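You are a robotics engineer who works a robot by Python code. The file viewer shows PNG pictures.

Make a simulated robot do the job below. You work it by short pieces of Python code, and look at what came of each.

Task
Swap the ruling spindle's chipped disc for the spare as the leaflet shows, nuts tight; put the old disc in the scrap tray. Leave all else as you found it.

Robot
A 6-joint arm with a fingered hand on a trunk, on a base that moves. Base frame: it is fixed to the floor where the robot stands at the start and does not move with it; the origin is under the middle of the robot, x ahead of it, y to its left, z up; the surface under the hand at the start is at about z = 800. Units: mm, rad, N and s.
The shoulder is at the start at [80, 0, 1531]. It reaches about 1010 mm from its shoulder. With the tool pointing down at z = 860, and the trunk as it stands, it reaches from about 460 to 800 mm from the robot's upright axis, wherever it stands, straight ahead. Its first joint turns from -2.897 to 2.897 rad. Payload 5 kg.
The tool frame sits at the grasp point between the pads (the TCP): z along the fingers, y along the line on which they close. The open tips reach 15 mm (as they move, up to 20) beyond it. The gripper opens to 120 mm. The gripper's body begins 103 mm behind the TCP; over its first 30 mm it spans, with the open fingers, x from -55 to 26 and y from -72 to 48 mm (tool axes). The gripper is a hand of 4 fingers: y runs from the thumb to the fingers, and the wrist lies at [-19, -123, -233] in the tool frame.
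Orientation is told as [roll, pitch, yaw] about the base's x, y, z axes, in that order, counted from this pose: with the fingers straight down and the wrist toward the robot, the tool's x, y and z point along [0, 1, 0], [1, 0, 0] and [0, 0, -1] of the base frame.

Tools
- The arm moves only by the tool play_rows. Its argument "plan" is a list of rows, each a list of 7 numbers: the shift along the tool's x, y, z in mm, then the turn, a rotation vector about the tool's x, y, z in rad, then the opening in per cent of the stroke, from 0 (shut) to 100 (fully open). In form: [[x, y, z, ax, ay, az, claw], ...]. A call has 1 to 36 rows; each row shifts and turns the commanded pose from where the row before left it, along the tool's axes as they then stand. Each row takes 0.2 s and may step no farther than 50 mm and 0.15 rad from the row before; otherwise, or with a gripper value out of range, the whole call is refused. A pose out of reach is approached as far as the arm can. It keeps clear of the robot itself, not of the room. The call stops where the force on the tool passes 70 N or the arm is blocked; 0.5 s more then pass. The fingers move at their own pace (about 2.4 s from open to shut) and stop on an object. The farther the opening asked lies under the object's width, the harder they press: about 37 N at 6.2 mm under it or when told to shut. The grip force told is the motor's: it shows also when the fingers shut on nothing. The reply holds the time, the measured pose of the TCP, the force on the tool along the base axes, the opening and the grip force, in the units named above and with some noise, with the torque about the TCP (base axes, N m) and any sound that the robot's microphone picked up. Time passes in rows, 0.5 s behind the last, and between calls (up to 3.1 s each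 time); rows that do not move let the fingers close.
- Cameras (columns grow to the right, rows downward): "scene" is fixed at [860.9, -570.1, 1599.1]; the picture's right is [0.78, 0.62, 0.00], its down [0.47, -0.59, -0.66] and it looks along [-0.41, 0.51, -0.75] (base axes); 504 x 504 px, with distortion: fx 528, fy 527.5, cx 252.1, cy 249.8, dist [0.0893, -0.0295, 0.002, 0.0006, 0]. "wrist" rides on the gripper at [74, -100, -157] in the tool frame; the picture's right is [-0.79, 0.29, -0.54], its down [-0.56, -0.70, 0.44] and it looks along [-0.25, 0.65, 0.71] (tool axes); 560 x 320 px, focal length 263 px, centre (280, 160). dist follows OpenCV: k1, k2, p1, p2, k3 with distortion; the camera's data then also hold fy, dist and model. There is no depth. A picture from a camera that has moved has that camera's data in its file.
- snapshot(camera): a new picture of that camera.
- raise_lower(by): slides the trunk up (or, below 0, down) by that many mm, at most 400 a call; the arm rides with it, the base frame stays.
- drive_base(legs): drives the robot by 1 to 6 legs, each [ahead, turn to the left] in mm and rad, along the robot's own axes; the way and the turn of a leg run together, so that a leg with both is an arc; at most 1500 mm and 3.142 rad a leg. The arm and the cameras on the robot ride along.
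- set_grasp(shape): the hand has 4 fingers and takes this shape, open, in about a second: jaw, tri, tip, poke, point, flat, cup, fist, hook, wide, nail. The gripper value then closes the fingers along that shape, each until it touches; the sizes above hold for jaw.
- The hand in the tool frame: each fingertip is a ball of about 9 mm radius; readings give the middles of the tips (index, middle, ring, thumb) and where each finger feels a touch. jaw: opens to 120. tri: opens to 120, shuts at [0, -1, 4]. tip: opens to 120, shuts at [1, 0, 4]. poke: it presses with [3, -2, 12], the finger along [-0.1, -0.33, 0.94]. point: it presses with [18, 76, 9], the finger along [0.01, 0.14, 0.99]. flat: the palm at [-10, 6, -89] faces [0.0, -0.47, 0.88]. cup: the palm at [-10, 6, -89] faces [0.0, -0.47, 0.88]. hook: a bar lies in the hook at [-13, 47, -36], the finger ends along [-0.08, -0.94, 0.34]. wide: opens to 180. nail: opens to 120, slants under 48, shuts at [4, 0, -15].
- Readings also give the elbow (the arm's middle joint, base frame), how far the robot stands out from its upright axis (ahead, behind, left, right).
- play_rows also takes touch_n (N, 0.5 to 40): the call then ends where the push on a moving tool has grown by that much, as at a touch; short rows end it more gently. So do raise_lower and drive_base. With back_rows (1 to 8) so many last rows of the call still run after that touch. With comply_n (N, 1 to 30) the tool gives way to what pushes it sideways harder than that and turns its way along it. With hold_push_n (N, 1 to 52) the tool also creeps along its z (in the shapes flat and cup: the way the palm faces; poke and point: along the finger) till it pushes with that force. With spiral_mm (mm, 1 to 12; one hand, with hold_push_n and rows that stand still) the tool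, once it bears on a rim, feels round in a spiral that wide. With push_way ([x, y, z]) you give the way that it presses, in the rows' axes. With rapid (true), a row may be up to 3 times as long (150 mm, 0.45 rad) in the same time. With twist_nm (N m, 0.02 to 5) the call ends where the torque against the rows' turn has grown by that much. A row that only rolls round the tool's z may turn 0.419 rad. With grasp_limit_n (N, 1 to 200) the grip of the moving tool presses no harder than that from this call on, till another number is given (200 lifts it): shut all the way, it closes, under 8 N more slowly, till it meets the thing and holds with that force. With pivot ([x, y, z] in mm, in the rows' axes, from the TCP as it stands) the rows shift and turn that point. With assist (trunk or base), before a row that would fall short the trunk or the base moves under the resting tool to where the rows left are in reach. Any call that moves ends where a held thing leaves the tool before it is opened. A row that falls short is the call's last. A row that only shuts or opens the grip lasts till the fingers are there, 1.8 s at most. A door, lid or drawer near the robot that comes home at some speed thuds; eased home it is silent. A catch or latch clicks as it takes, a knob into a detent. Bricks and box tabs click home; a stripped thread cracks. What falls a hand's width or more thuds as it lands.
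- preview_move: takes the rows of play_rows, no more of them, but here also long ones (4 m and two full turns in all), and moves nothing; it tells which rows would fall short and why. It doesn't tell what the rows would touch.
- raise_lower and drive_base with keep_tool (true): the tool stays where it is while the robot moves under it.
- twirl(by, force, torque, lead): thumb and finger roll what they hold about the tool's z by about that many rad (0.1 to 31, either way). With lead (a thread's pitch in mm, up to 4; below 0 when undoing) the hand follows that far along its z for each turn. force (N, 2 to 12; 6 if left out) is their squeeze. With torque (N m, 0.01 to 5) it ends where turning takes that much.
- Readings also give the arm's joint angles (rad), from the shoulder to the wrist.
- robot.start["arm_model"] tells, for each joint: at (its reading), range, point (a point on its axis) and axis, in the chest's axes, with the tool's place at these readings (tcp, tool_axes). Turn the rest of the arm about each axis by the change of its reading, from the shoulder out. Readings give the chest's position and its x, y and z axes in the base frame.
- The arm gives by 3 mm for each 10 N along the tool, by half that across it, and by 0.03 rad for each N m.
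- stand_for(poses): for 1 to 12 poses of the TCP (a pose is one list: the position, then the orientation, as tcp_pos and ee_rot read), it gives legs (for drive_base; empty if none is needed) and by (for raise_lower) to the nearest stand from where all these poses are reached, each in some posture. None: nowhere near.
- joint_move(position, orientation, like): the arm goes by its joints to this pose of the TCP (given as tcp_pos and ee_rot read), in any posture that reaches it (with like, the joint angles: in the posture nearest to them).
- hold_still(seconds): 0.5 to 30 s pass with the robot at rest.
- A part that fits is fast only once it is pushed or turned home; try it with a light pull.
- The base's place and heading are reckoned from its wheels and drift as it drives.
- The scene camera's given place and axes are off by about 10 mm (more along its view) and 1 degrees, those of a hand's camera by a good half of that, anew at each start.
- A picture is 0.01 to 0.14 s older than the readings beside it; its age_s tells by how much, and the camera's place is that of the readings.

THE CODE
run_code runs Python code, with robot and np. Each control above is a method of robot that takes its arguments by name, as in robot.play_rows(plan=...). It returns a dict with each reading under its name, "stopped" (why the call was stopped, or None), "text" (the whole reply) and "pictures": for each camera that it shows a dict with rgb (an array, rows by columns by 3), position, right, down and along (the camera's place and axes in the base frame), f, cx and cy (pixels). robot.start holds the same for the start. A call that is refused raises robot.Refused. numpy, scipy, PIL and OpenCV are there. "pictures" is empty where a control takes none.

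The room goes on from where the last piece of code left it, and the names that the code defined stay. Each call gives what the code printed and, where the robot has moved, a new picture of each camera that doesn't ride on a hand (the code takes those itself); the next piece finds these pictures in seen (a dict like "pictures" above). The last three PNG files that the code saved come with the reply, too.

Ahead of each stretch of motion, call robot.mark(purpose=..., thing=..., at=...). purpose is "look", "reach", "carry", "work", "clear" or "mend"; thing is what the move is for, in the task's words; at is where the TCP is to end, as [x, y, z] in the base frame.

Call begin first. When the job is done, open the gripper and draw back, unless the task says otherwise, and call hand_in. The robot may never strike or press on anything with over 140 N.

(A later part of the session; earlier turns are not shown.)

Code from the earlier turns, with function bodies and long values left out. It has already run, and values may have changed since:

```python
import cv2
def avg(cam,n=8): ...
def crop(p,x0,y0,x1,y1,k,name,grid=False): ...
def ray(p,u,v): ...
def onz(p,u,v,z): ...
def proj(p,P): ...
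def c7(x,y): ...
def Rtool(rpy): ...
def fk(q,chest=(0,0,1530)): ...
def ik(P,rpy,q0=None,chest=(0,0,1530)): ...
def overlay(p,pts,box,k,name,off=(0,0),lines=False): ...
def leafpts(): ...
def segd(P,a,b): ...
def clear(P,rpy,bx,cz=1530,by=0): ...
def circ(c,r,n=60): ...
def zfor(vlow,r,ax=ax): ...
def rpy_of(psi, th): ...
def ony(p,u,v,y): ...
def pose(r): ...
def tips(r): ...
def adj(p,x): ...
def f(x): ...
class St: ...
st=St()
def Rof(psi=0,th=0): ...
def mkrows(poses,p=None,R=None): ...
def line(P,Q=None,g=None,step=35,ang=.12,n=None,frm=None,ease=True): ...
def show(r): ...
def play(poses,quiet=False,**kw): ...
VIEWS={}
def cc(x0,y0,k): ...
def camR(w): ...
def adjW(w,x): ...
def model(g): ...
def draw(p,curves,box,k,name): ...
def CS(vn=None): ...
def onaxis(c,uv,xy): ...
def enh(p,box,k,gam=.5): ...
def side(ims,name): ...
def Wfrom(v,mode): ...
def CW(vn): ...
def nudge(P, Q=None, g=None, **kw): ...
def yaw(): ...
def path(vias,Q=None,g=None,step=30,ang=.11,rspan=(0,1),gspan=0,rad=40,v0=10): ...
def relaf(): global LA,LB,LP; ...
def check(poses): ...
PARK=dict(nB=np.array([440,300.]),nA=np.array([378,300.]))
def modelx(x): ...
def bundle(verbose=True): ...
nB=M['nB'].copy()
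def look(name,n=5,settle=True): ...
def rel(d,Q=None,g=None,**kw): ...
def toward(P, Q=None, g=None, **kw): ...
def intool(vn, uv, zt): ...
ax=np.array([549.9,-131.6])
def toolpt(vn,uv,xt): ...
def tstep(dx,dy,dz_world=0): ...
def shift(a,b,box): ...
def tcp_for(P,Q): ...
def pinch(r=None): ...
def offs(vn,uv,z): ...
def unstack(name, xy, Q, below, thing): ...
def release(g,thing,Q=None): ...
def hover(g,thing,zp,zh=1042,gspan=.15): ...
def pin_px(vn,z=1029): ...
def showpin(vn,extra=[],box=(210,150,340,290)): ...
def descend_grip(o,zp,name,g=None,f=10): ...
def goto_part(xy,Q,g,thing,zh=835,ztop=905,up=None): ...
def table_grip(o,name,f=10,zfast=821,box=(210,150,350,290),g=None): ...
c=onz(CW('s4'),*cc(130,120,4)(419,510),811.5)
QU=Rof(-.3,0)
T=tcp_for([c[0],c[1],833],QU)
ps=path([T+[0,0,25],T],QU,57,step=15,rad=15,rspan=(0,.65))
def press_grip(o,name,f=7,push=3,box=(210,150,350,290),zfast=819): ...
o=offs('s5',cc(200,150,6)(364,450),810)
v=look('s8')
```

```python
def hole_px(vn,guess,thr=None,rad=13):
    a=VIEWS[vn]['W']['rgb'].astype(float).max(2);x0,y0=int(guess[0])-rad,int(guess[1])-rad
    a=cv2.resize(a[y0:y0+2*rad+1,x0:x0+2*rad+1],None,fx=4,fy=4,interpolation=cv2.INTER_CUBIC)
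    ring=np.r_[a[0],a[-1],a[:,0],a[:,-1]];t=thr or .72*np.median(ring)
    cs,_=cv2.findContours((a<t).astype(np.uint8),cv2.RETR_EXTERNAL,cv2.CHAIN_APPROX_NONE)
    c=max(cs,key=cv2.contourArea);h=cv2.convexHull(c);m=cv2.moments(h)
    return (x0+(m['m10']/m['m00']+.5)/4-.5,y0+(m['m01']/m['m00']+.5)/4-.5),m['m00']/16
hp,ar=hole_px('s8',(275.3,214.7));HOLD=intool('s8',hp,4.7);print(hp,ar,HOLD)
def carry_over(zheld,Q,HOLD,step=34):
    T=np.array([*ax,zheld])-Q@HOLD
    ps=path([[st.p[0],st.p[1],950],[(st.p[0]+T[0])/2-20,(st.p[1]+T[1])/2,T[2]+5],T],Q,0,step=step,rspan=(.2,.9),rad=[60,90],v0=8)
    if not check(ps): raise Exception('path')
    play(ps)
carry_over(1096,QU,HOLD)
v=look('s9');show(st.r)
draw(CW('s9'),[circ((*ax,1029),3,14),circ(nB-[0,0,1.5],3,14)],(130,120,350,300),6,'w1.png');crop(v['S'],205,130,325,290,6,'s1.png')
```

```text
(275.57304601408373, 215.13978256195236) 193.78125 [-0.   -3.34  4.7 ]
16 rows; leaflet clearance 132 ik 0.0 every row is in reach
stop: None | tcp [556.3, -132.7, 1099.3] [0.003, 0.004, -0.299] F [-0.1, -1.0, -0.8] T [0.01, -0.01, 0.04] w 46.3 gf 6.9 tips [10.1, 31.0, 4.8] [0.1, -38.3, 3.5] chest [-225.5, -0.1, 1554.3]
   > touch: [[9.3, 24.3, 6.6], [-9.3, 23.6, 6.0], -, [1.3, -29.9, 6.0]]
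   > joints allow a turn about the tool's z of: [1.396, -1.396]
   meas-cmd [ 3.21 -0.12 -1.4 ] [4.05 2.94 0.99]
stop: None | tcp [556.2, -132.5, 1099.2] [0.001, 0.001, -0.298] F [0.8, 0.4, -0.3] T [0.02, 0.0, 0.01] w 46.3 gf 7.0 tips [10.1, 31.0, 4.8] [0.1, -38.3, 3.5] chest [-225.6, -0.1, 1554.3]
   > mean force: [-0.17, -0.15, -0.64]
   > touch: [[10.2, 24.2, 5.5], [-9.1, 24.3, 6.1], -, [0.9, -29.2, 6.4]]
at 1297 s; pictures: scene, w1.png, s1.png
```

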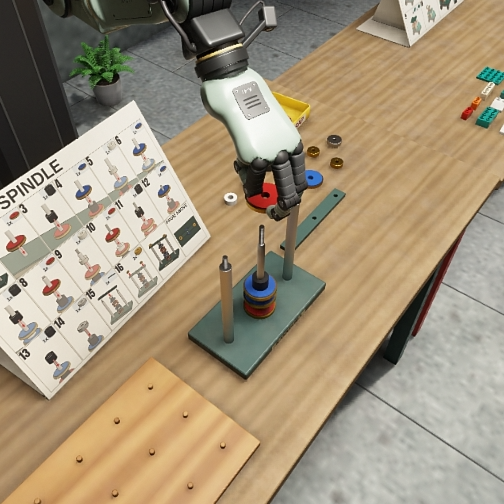

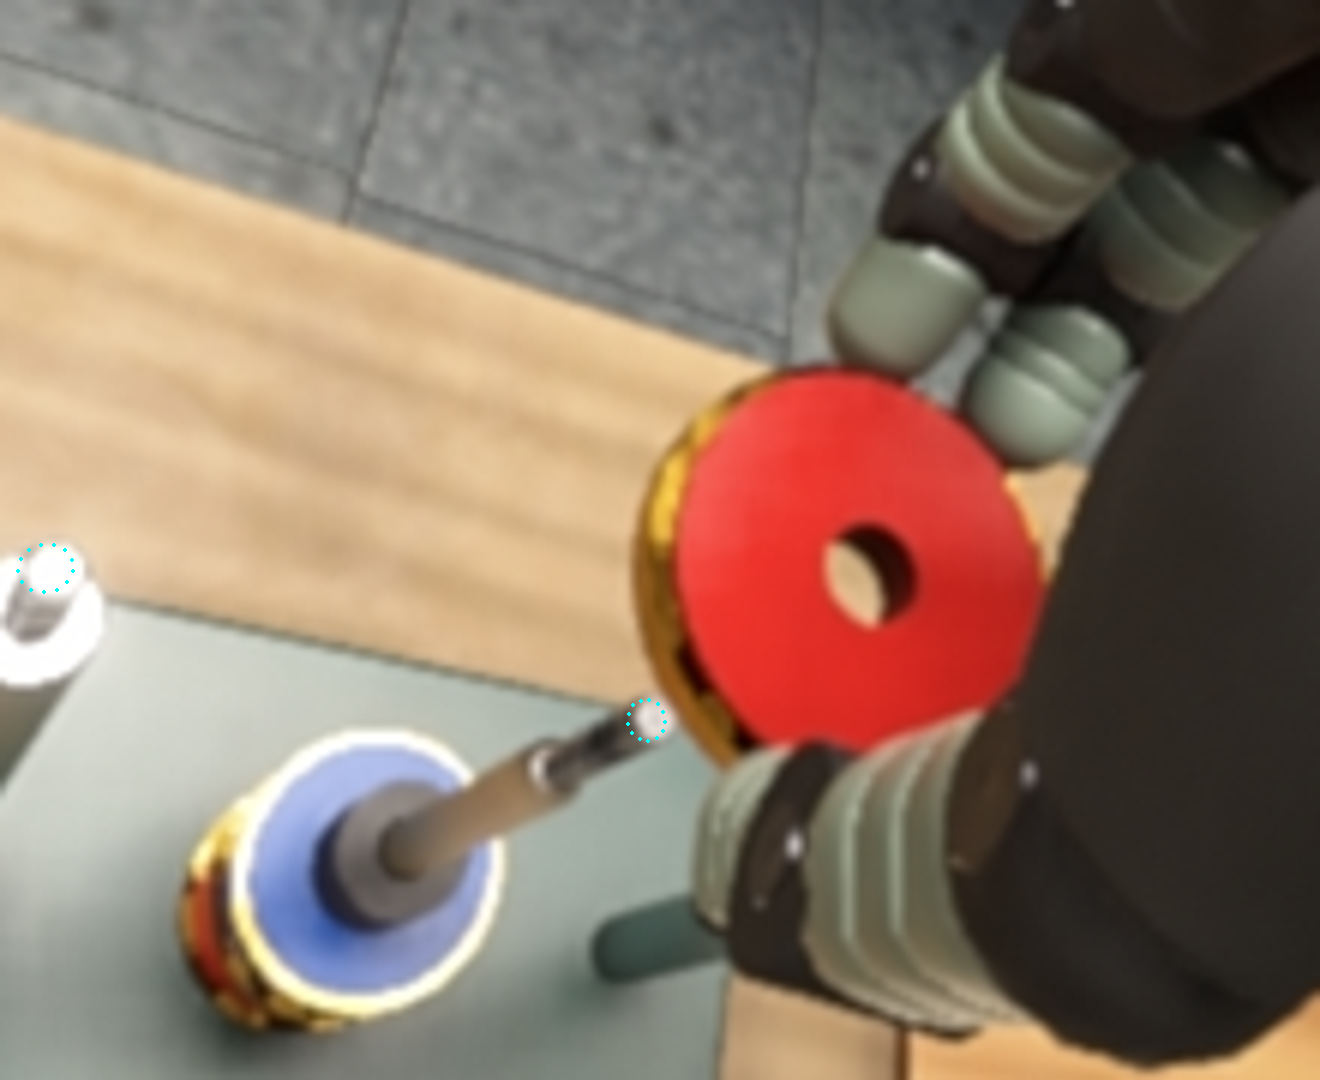

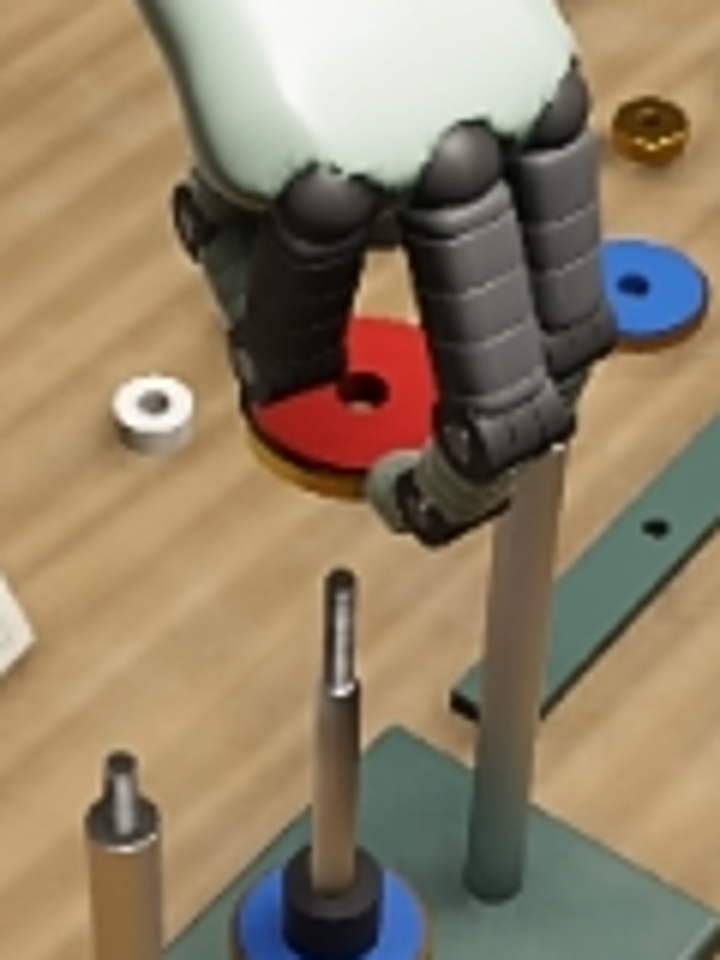

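```python
def held_world(vn,HOLD):
    p,R=pose(VIEWS[vn]['r']);return p+R@HOLD
g6=cc(130,120,6)
HOLD=intool('s9',g6(872,575),5.6);print(HOLD)
o=onz(CW('s9'),*g6(652,721),1029)-held_world('s9',HOLD);print(o, onz(CW('s9'),*g6(52,569),1038.1))
hz=held_world('s9',HOLD)[2]
play(path([st.p+[o[0],o[1],-20],st.p+[o[0],o[1],1046-hz]],None,0,step=14,rad=10,v0=5),quiet=True)
r=play(rel([0,0,1014-held_world('s9',HOLD)[2]-(pose(st.r)[0][2]-pose(VIEWS['s9']['r'])[0][2])],step=4),touch_n=2)
v=look('s10',settle=False);crop(v['W'],230,165,330,265,9,'w1.png',True);crop(v['S'],215,170,315,280,8,'s1.png')
```

```text
[ 0.11 -3.26  5.6 ]
[ -3.17  -0.99 -64.6 ] [ 549.76  -47.72 1038.1 ]
stop: None | tcp [554.1, -132.8, 1018.9] [0.001, 0.002, -0.298] F [0.0, -0.3, -0.4] T [0.01, -0.01, 0.01] w 45.9 gf 6.4 tips [11.0, 30.9, 5.8] [-1.8, -38.0, 4.4] chest [-225.6, 0.0, 1554.3]
   > touch: [[9.8, 24.2, 5.8], [-9.1, 23.7, 6.5], -, [0.4, -29.6, 5.4]]
   > joints allow a turn about the tool's z of: [1.222, -1.222]
   meas-cmd [ 4.18  0.78 -2.99] [1.54 1.62 2.  ]
at 1300 s; pictures: scene, w1.png, s1.png
```

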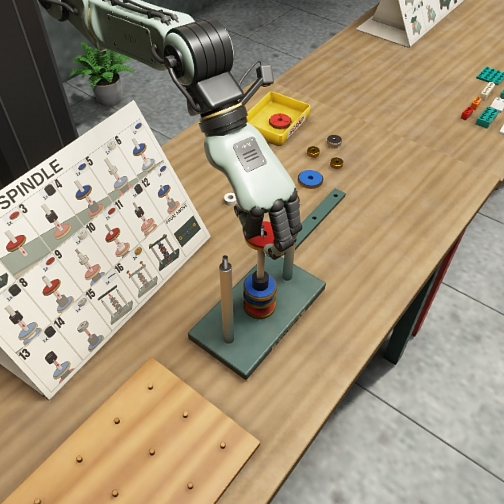

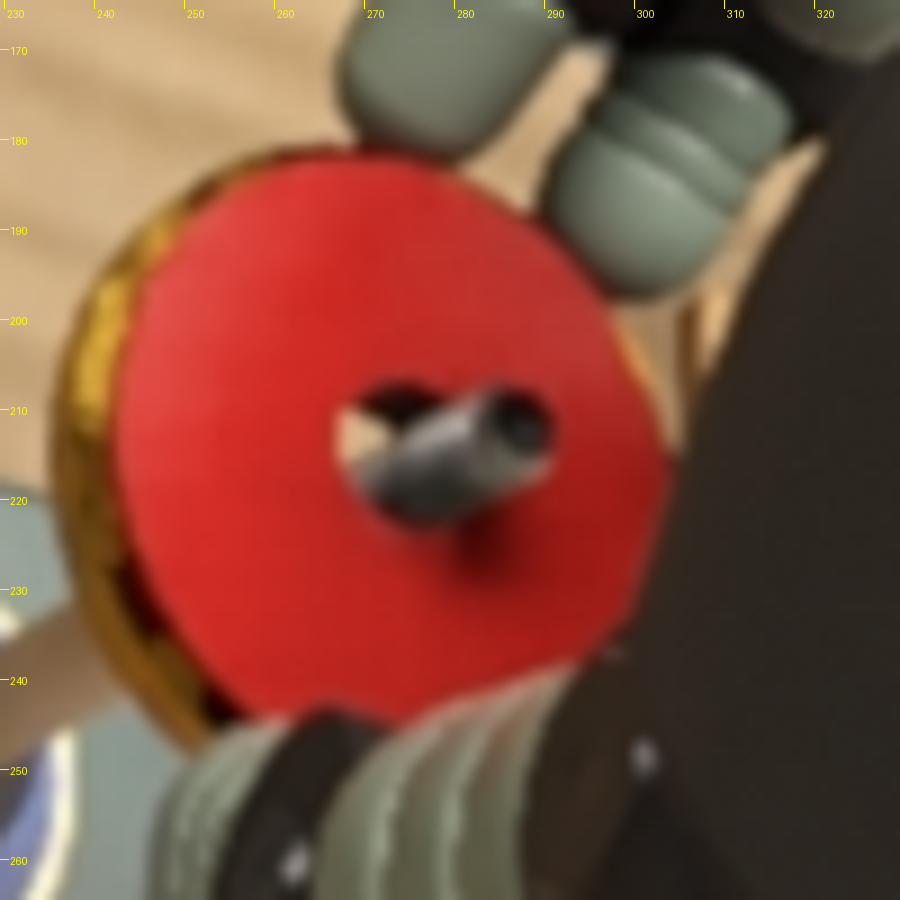

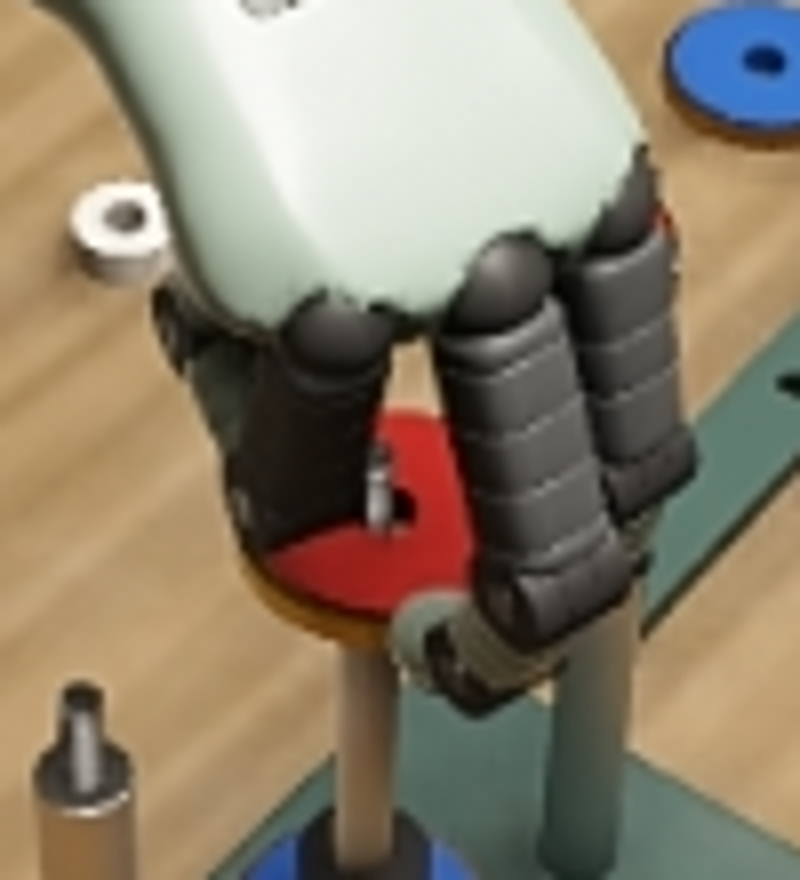

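```python
h9=cc(230,165,9)
HOLD=intool('s10',h9(403,455),5.6);hw=held_world('s10',HOLD)
o=onz(CW('s10'),*h9(516,425),1029)-hw;o_b=onz(CW('s10'),*h9(424,478),hw[2])-hw;print(HOLD,o,o_b)
d=(o+o_b)/2
ps=line(st.p+[d[0],d[1],-6],step=3);ps+=line(ps[-1][0]+[0,0,-30],frm=ps[-1],step=2.5)
r=play(ps,touch_n=2.5)
v=look('s11',settle=False);crop(v['W'],230,165,330,265,9,'w1.png',True);crop(v['S'],215,180,315,300,7,'s1.png')
```

```text
[ 0.59 -3.32  5.6 ] [-2.21 -0.61 15.69] [-1.42 -2.08  0.  ]
stop: None | tcp [552.2, -134.5, 984.0] [0.001, 0.001, -0.298] F [1.5, 1.8, 0.1] T [0.04, 0.0, -0.04] w 46.0 gf 6.7 tips [11.0, 30.9, 5.8] [0.1, -37.8, 3.8] chest [-225.5, 0.4, 1554.3]
   > touch: [[10.0, 23.9, 5.5], [-8.8, 23.0, 6.1], -, [1.1, -29.2, 6.1]]
   > joints allow a turn about the tool's z of: [1.222, -1.047]
   meas-cmd [ 4.1   0.42 -1.89] [1.25 0.66 2.  ]
at 1304 s; pictures: scene, w1.png, s1.png
```

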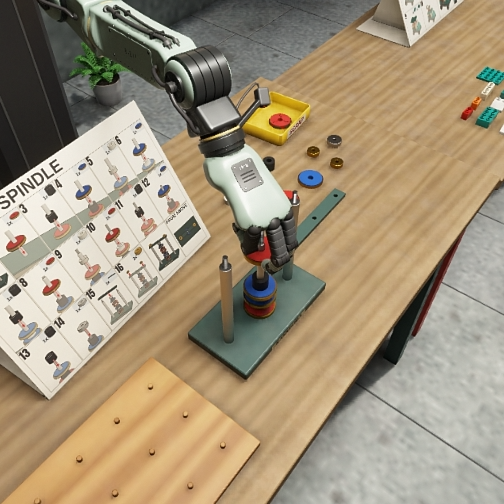

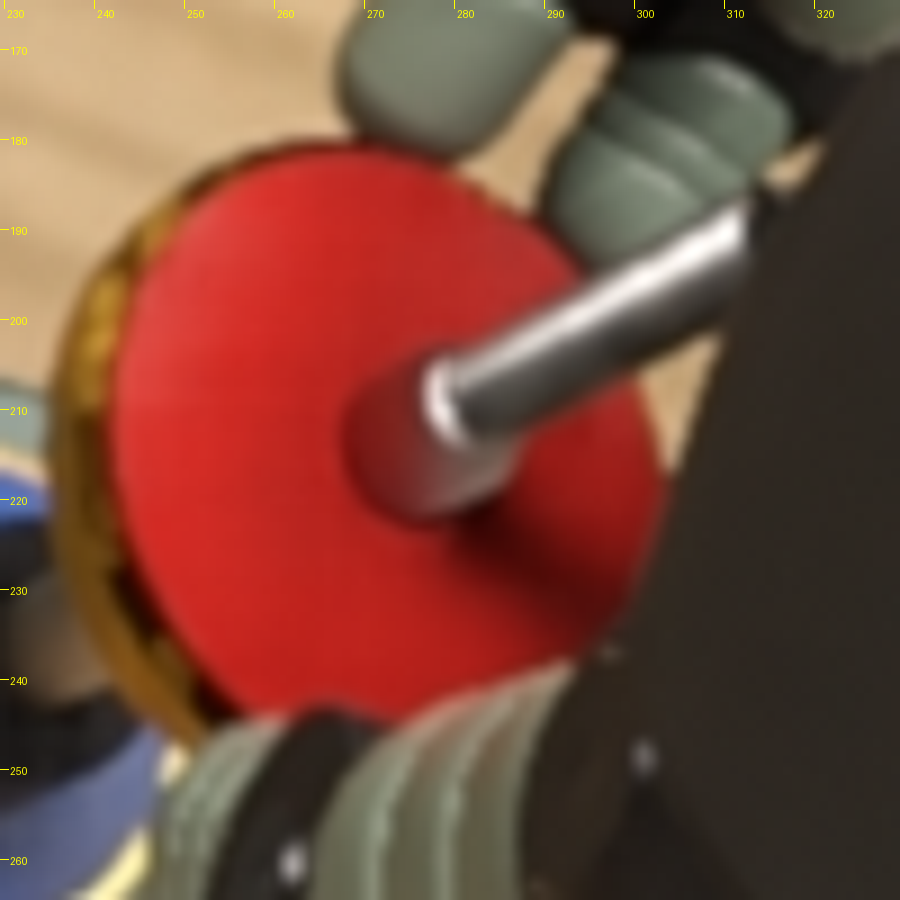

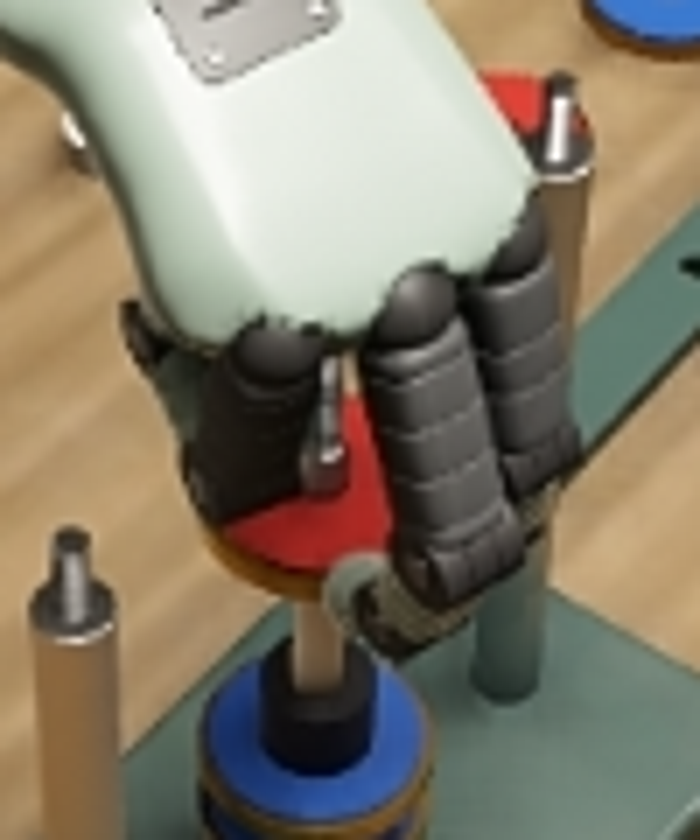

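```python
dz=924-pose(st.r)[0][2]
ps=line(st.p+[.5,.6,-5],step=5);ps+=line(st.p+[.5,.6,dz+18],frm=ps[-1],step=5);ps+=line(st.p+[.5,.6,dz],frm=ps[-1],step=2)
r=play(ps,touch_n=3)
v=look('s12',settle=False);crop(v['W'],200,140,360,290,6,'w1.png',True);crop(v['S'],205,190,315,330,7,'s1.png')
```

```text
stop: None | tcp [552.5, -133.6, 924.9] [-0.001, 0.001, -0.298] F [0.7, 0.4, 2.3] T [-0.05, 0.03, -0.01] w 45.8 gf 6.9 tips [11.1, 30.3, 5.0] [0.1, -37.8, 3.8] chest [-226.2, 0.2, 1554.3]
   > touch: [[10.4, 24.0, 5.8], [-9.2, 22.6, 6.0], -, [1.4, -31.4, 6.5]]
   > joints allow a turn about the tool's z of: [0.873, -0.698]
   meas-cmd [ 3.9   0.72 -0.99] [-0.66  1.25  2.  ]
at 1308 s; pictures: scene, w1.png, s1.png
```

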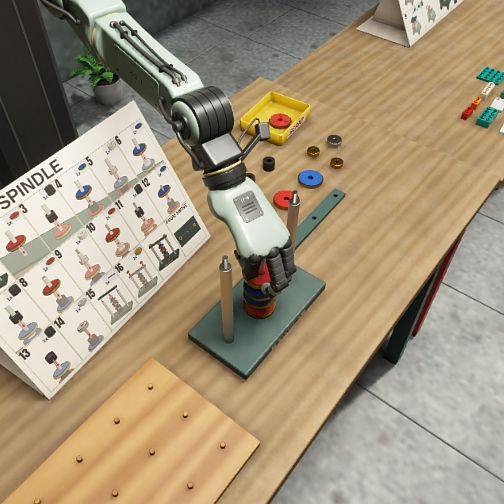

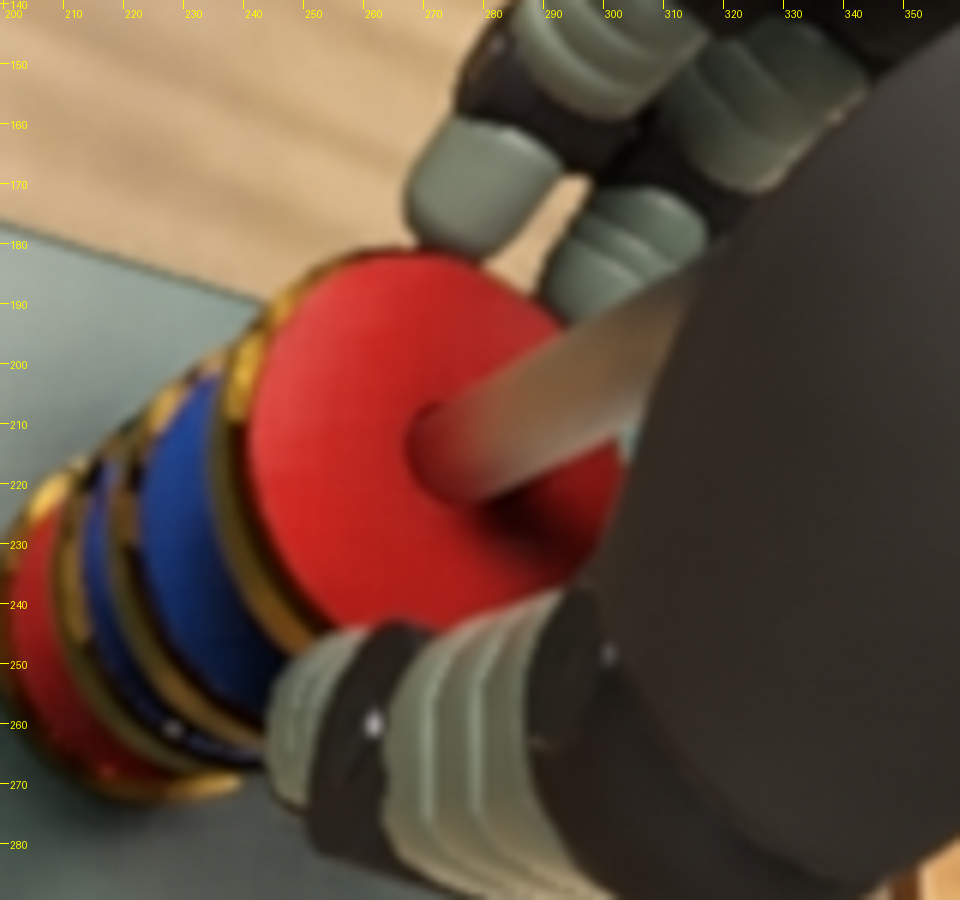

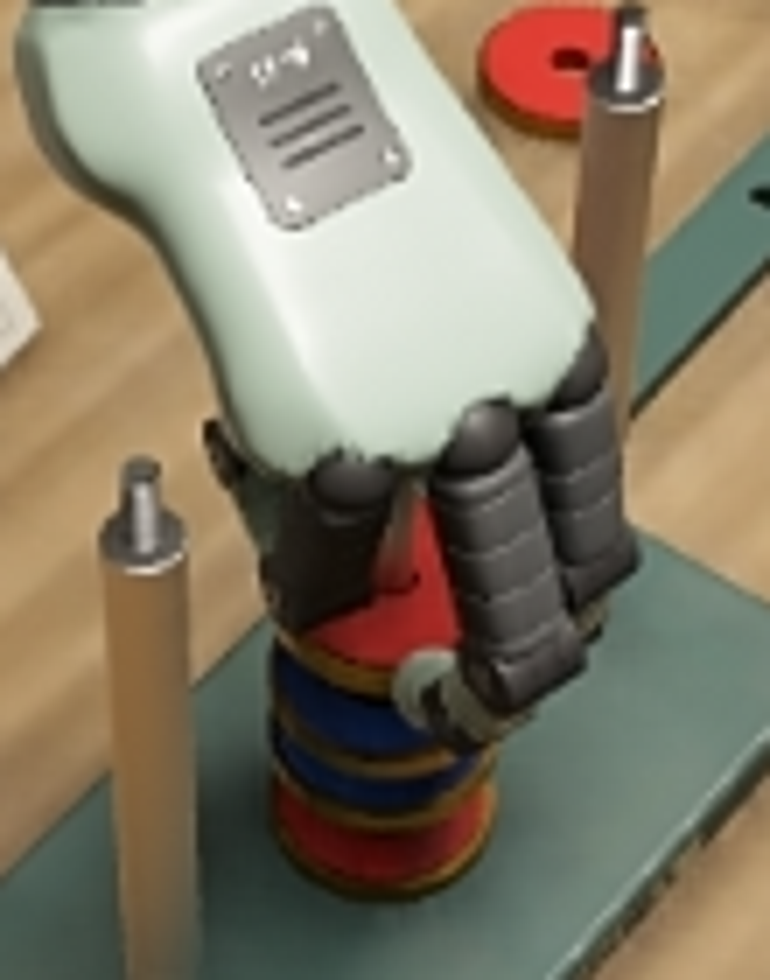

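```python
st.p=st.p+[3.5,.6,-1]
def leave_shaft_to(xy,Q,g,gopen,thing,nxt,zh=835):
    release(gopen,thing)
    T=tcp_for([*xy,zh],Q);top=np.array([st.p[0],st.p[1],1085.])
    up=line([st.p[0],st.p[1],1046],None,gopen,step=30) if st.p[2]<1040 else []
    if up: play(up,quiet=True)
    ps=path([top,[(top[0]+T[0])/2-15,(top[1]+T[1])/2,1085],[T[0],T[1],930],T],Q,g,step=40,rspan=(.15,.8),rad=[20,90,60],gspan=.2,v0=20)
    if not check(ps): raise Exception('path')
    robot.mark(purpose='reach',thing=nxt,at=list(map(float,tcp_for([*xy,812],Q))))
    play(ps)
PARK['w']=onz(CW('p20'),*cc(210,130,6)(398,497),814)[:2];print(PARK['w'])
leave_shaft_to(PARK['w'],QU,35,54,'spare disc','white spacer',838)
v=look('w1');draw(CW('w1'),[circ((*PARK['w'],814),14),circ((*PARK['w'],814),6,20)],(210,160,330,290),7,'w1.png')
draw(CS('w1'),[circ((*ax,920),28.5,30),circ((*ax,911),28.5,30)],(235,235,290,325),11,'s1.png')
```

```text
[323.61  62.86]
14 rows; leaflet clearance 126 ik 0.0 every row is in reach
stop: None | tcp [321.7, 61.8, 844.8] [0.001, 0.002, -0.298] F [-0.1, -0.3, 0.3] T [0.0, 0.02, -0.01] w 43.5 gf 0.1 tips [11.6, 29.7, 4.9] [-0.7, -29.5, 3.0] chest [-225.7, 0.2, 1554.3]
   > joints allow a turn about the tool's z of: [2.269, -2.793]
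   meas-cmd [-1.76 -0.59  2.8 ] [1.54 1.62 2.  ]
at 1315 s; pictures: scene, w1.png, s1.png
```

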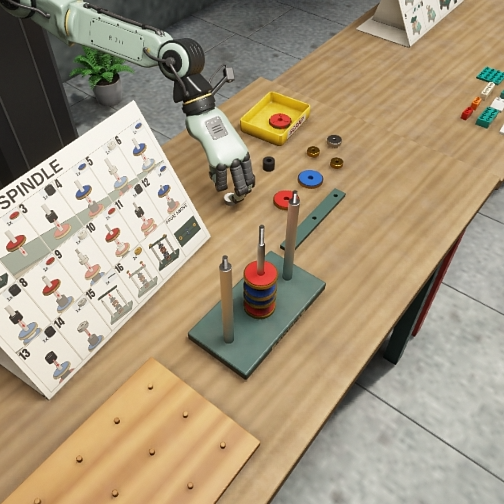

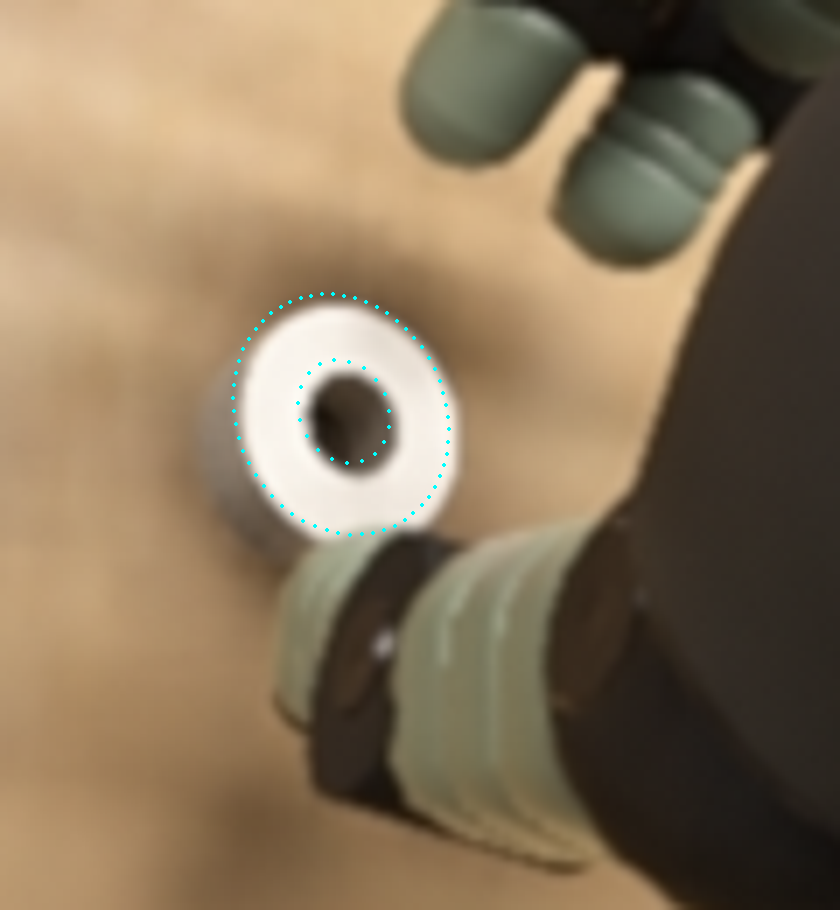

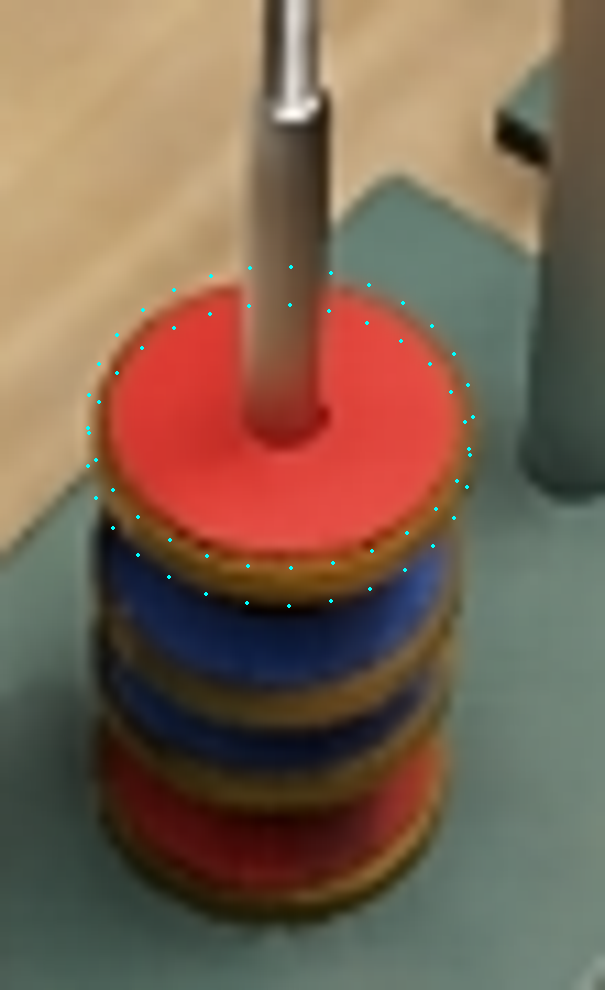

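```python
o=offs('w1',cc(210,160,7)(353,424),814)+st.R@np.array([.5,1,0]);print(o)
press_grip(o,'w2',f=6,push=1.5,box=(220,160,340,280))
```

```text
[  1.82  -0.36 -27.  ]
stop: stopped in row 5: the force on the tool changed by as much as was asked; the commanded pose now lies on the row's line, as far along as the tool got | tcp [323.6, 60.7, 813.9] [0.001, 0.001, -0.298] F [0.8, -0.3, 0.3] T [-0.01, 0.0, 0.02] w 43.7 gf 0.1 tips [11.6, 29.7, 4.9] [-0.7, -29.5, 3.0] chest [-225.8, 0.2, 1554.2]
   > joints allow a turn about the tool's z of: [1.92, -2.443]
   > stopped in row 5: the force on the tool changed by as much as was asked; the commanded pose now lies on the row's line, as far along as the tool got
   meas-cmd [0. 0. 0.] [0. 0. 0.]
stop: None | tcp [324.8, 61.6, 815.1] [0.001, 0.002, -0.298] F [0.3, -0.2, 0.9] T [0.03, 0.01, -0.02] w 20.5 gf 3.4 tips [12.8, 15.6, 3.9] [0.3, -24.4, 3.6] chest [-226.1, 0.1, 1554.3]
   > mean force: [-0.41, 0.13, 1.64]
   > touch: [[8.1, 8.9, 4.6], [-5.3, 10.3, 5.2], -, [0.6, -21.1, 8.1]]
   > joints allow a turn about the tool's z of: [1.92, -2.443]
   meas-cmd [0. 0. 0.] [0. 0. 0.]
pinch [324.94  62.08 811.1 ] [[12.8, 15.6, 3.9], [-11.3, 16.4, 5.6], [-32.9, -8.0, -66.1], [0.3, -24.4, 3.6]]
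at 1319 s; pictures: scene, w1.png
```

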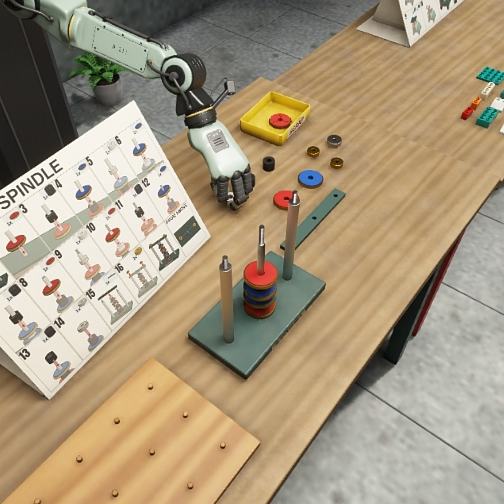

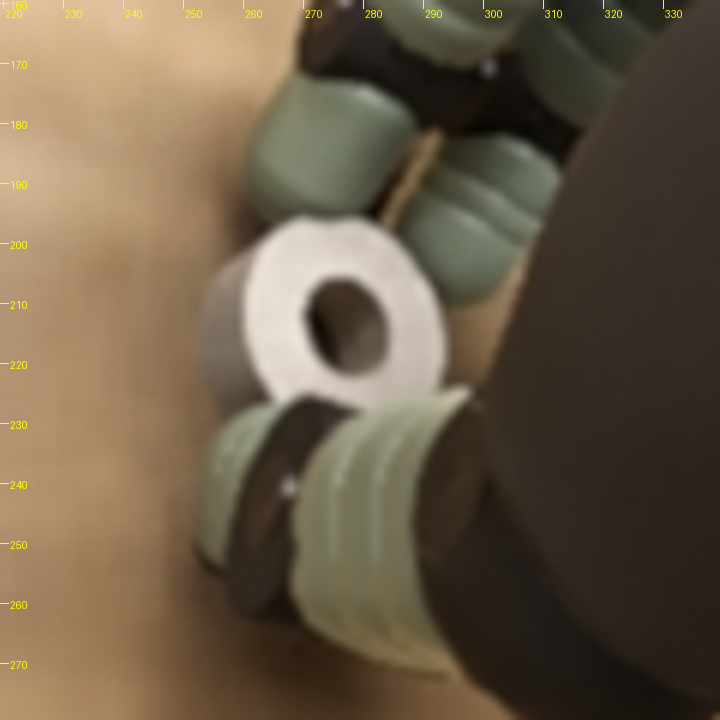

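```python
robot.mark(purpose='carry',thing='white spacer',at=[553,-133,933])
r=play([(st.p,st.R,0)]+rel([0,0,13],None,0,step=4))
HOLD=intool('w2',cc(220,160,6)(348,327),1.5);print(HOLD)
carry_over(1084,QU,HOLD)
v=look('w3');show(st.r)
draw(CW('w3'),[circ((*ax,1029),3,14)],(200,160,330,290),7,'w1.png')
```

```text
stop: None | tcp [323.2, 61.0, 826.7] [0.001, 0.001, -0.298] F [0.2, 0.4, -0.3] T [-0.01, 0.02, -0.01] w 19.3 gf 4.6 tips [10.8, 15.9, 4.5] [-0.3, -22.7, 4.6] chest [-225.9, 0.1, 1554.3]
   > touch: [[8.5, 10.3, 5.2], [-6.8, 11.6, 4.1], -, [-1.1, -15.1, 3.8]]
   > joints allow a turn about the tool's z of: [1.92, -2.443]
   meas-cmd [-2.08 -1.02 -1.4 ] [1.25 0.66 2.  ]
[ 0.26 -3.63  1.5 ]
17 rows; leaflet clearance 126 ik 0.0 every row is in reach
stop: None | tcp [552.8, -133.6, 1083.9] [-0.003, 0.003, -0.296] F [-0.1, 0.2, 0.0] T [0.02, 0.02, 0.04] w 18.2 gf 6.1 tips [10.8, 15.9, 4.5] [-0.3, -22.7, 4.6] chest [-225.7, -0.1, 1554.3]
   > touch: [[8.2, 10.2, 4.8], [-7.1, 11.5, 5.6], -, [-1.4, -15.0, 3.7]]
   > joints allow a turn about the tool's z of: [1.396, -1.396]
   meas-cmd [-0.49 -0.68 -1.6 ] [-1.99  3.75  4.  ]
stop: None | tcp [555.3, -132.8, 1082.8] [-0.003, 0.002, -0.296] F [-0.1, -0.3, 0.4] T [-0.02, -0.01, 0.0] w 18.2 gf 5.6 tips [10.8, 15.9, 4.5] [-0.3, -22.7, 4.6] chest [-225.6, -0.1, 1554.3]
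   > mean force: [-0.02, 0.05, -0.27]
   > touch: [[7.8, 10.0, 5.1], [-6.8, 11.0, 4.9], -, [-0.6, -15.1, 3.3]]
at 1325 s; pictures: scene, w1.png
```

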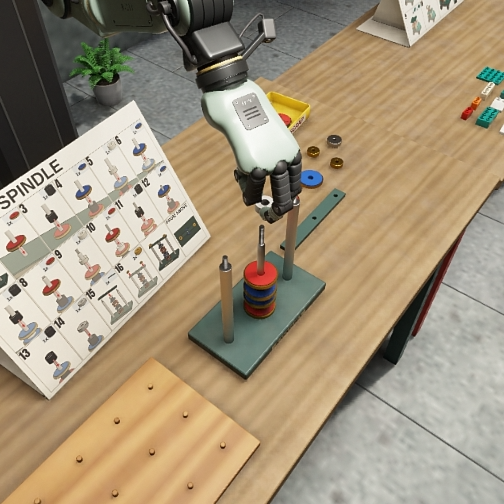

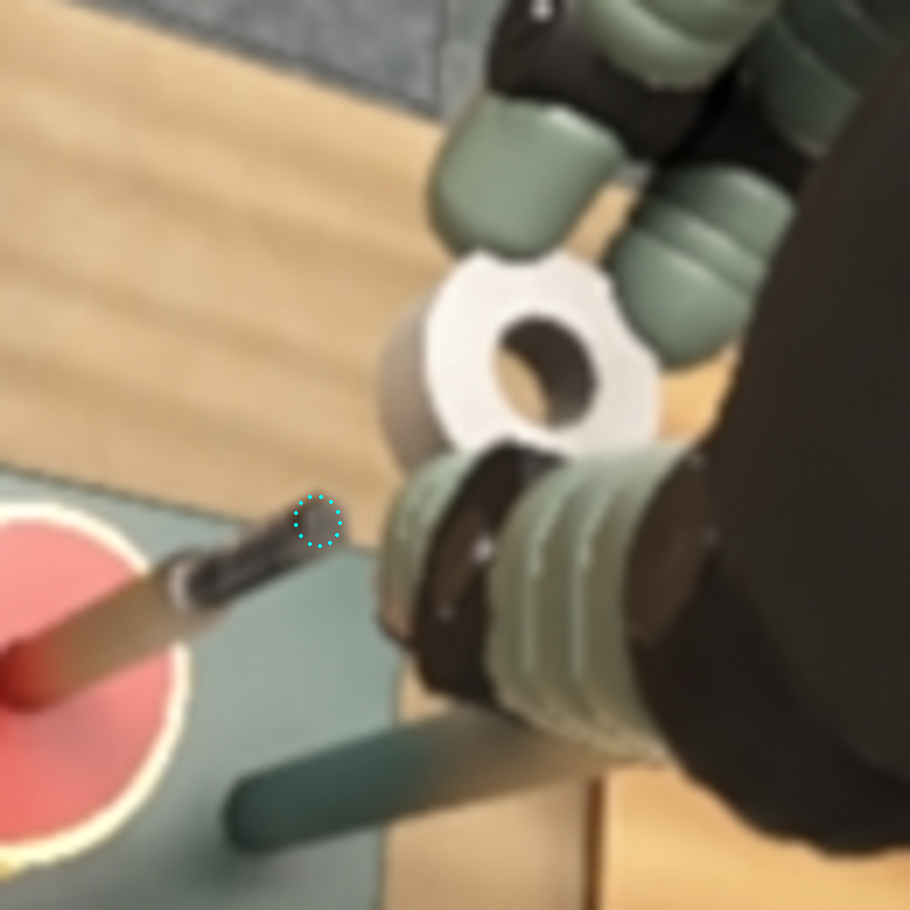

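```python
def thread_on(vn,hole_uv,zt,pin_uv,name,bias=(-1,-.7),thick=9):
    global HOLD
    HOLD=intool(vn,hole_uv,zt);hw=held_world(vn,HOLD);o=onz(CW(vn),*pin_uv,1029)-hw;print('hold',HOLD,'offset',o)
    o[:2]+=bias;z1=1037+thick-hw[2];z2=1014-hw[2];p0=st.p.copy()
    play(path([p0+[o[0],o[1],z1*.5],p0+[o[0],o[1],z1]],None,0,step=14,rad=10,v0=5),quiet=True)
    r=play(line(p0+[o[0],o[1],z2],step=4),touch_n=2)
    v=look(name,settle=False);crop(v['W'],230,165,330,265,9,'w1.png',True)
def slide_down(vn,hole_uv,zt,pin_uv,ztop,name,extra=2.5):
    global HOLD
    HOLD=intool(vn,hole_uv,zt);hw=held_world(vn,HOLD);d=onz(CW(vn),*pin_uv,1029)-hw;print('hold',HOLD,'offset',d)
    p0=st.p+[d[0],d[1],0];dz=ztop-extra-hw[2]
    ps=line(p0+[0,0,-6],step=3);ps+=line(p0+[0,0,max(-30,dz)],frm=ps[-1],step=3)
    if dz<-42: ps+=line(p0+[0,0,dz+12],frm=ps[-1],step=5)
    if dz<-30: ps+=line(p0+[0,0,dz],frm=ps[-1],step=2)
    r=play(ps,touch_n=3);print('top of part at',held_world(vn,HOLD)[2]+pose(r)[0][2]-pose(VIEWS[vn]['r'])[0][2])
    v=look(name,settle=False);crop(v['W'],200,140,360,290,6,'w1.png',True)
g7=cc(200,160,7)
thread_on('w3',g7(545,372),1.5,g7(324,520),'w4',thick=12)
```

```text
hold [ 0.72 -2.75  1.5 ] offset [ -2.67  -1.03 -52.3 ]
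stop: None | tcp [551.1, -134.5, 1016.5] [-0.003, 0.002, -0.296] F [-0.4, 0.2, 0.4] T [0.01, -0.02, -0.01] w 19.4 gf 6.5 tips [10.2, 15.6, 4.7] [-0.4, -22.4, 2.0] chest [-225.7, 0.0, 1554.3]
   > touch: [[7.0, 8.8, 4.1], [-6.8, 11.5, 4.0], -, [-1.4, -15.3, 3.0]]
   > joints allow a turn about the tool's z of: [1.222, -1.222]
   meas-cmd [ 1.48  0.15 -1.7 ] [-2.28  2.79  4.  ]
at 1328 s; pictures: scene, w1.png
```

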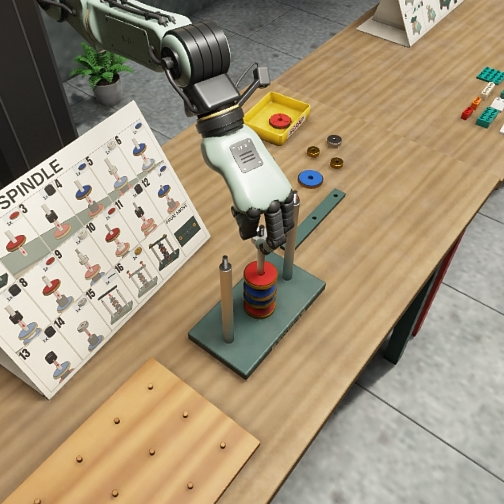

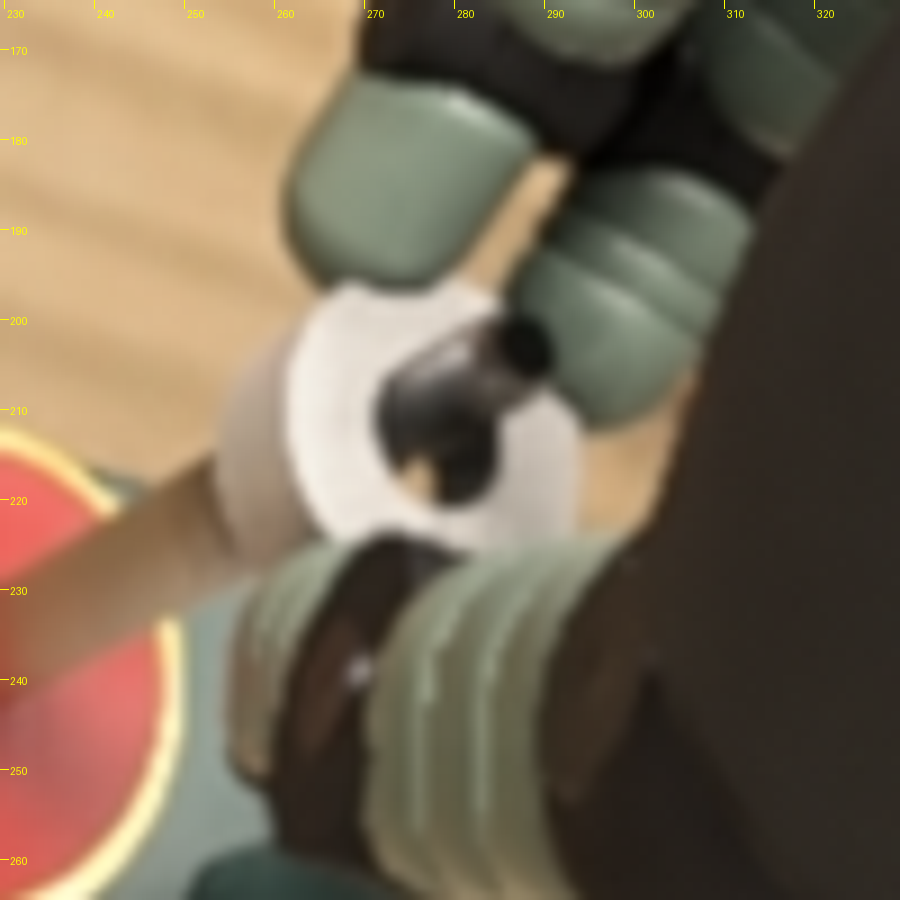

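```python
slide_down('w4',h9(437,438),1.5,h9(524,348),932,'w5',extra=1.5)
```

```text
hold [ 0.07 -2.81  1.5 ] offset [ 2.57  1.19 13.99]
stop: stopped in row 21: the force on the tool changed by as much as was asked; the commanded pose now lies on the row's line, as far along as the tool got | tcp [551.9, -133.5, 949.3] [-0.002, -0.001, -0.297] F [-1.3, 1.4, -0.5] T [0.01, 0.01, -0.01] w 17.9 gf 5.9 tips [10.2, 15.6, 4.7] [0.4, -23.2, 4.0] chest [-226.1, 0.2, 1554.3]
   > touch: [[6.6, 9.2, 4.6], [-6.8, 9.9, 4.2], -, [-1.0, -14.4, 3.4]]
   > joints allow a turn about the tool's z of: [1.047, -0.873]
   > stopped in row 21: the force on the tool changed by as much as was asked; the commanded pose now lies on the row's line, as far along as the tool got
   meas-cmd [0. 0. 0.] [0. 0. 0.]
top of part at 947.8053974934546
at 1333 s; pictures: scene, w1.png
```

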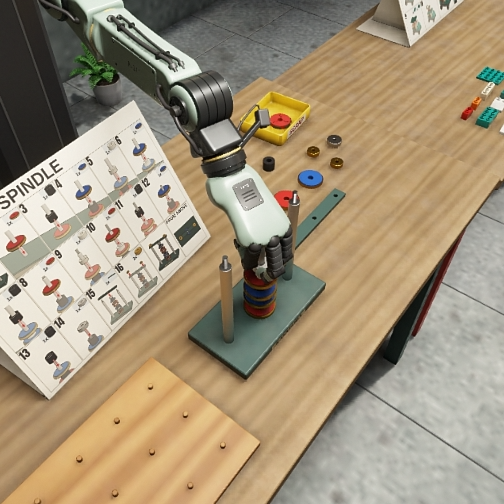

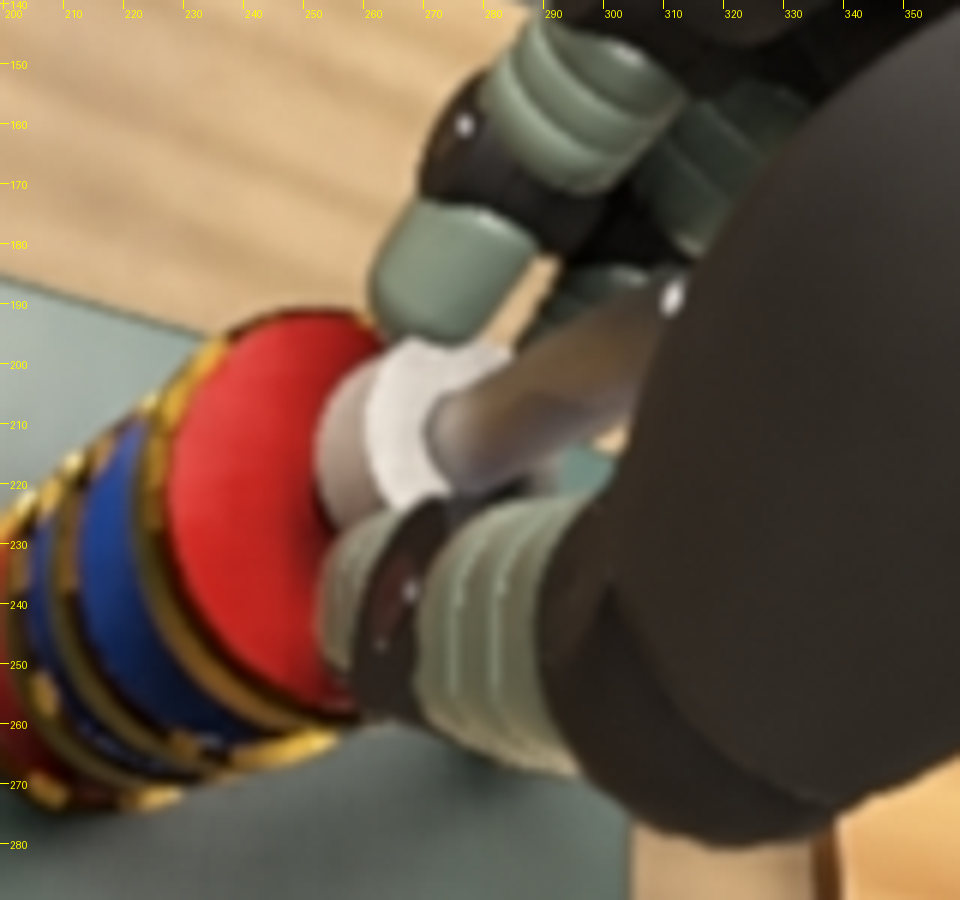

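```python
r=play(line(st.p+[-.5,.5,-17.5],step=2),touch_n=3);print(pose(r)[0][2]-1.5)
v=look('w6',settle=False);crop(v['W'],200,140,360,290,6,'w1.png',True)
```

```text
stop: stopped in row 9: the force on the tool changed by as much as was asked; the commanded pose now lies on the row's line, as far along as the tool got | tcp [551.8, -132.9, 933.2] [-0.002, 0.0, -0.297] F [-0.6, 0.7, 0.7] T [-0.05, 0.03, -0.01] w 17.4 gf 6.1 tips [10.9, 15.2, 5.1] [-1.4, -22.4, 4.5] chest [-226.1, 0.2, 1554.3]
   > touch: [[6.8, 9.6, 5.1], [-7.2, 11.8, 5.4], -, [-1.3, -14.7, 4.5]]
   > joints allow a turn about the tool's z of: [0.873, -0.873]
   > stopped in row 9: the force on the tool changed by as much as was asked; the commanded pose now lies on the row's line, as far along as the tool got
   meas-cmd [0. 0. 0.] [0. 0. 0.]
931.7
at 1335 s; pictures: scene, w1.png
```

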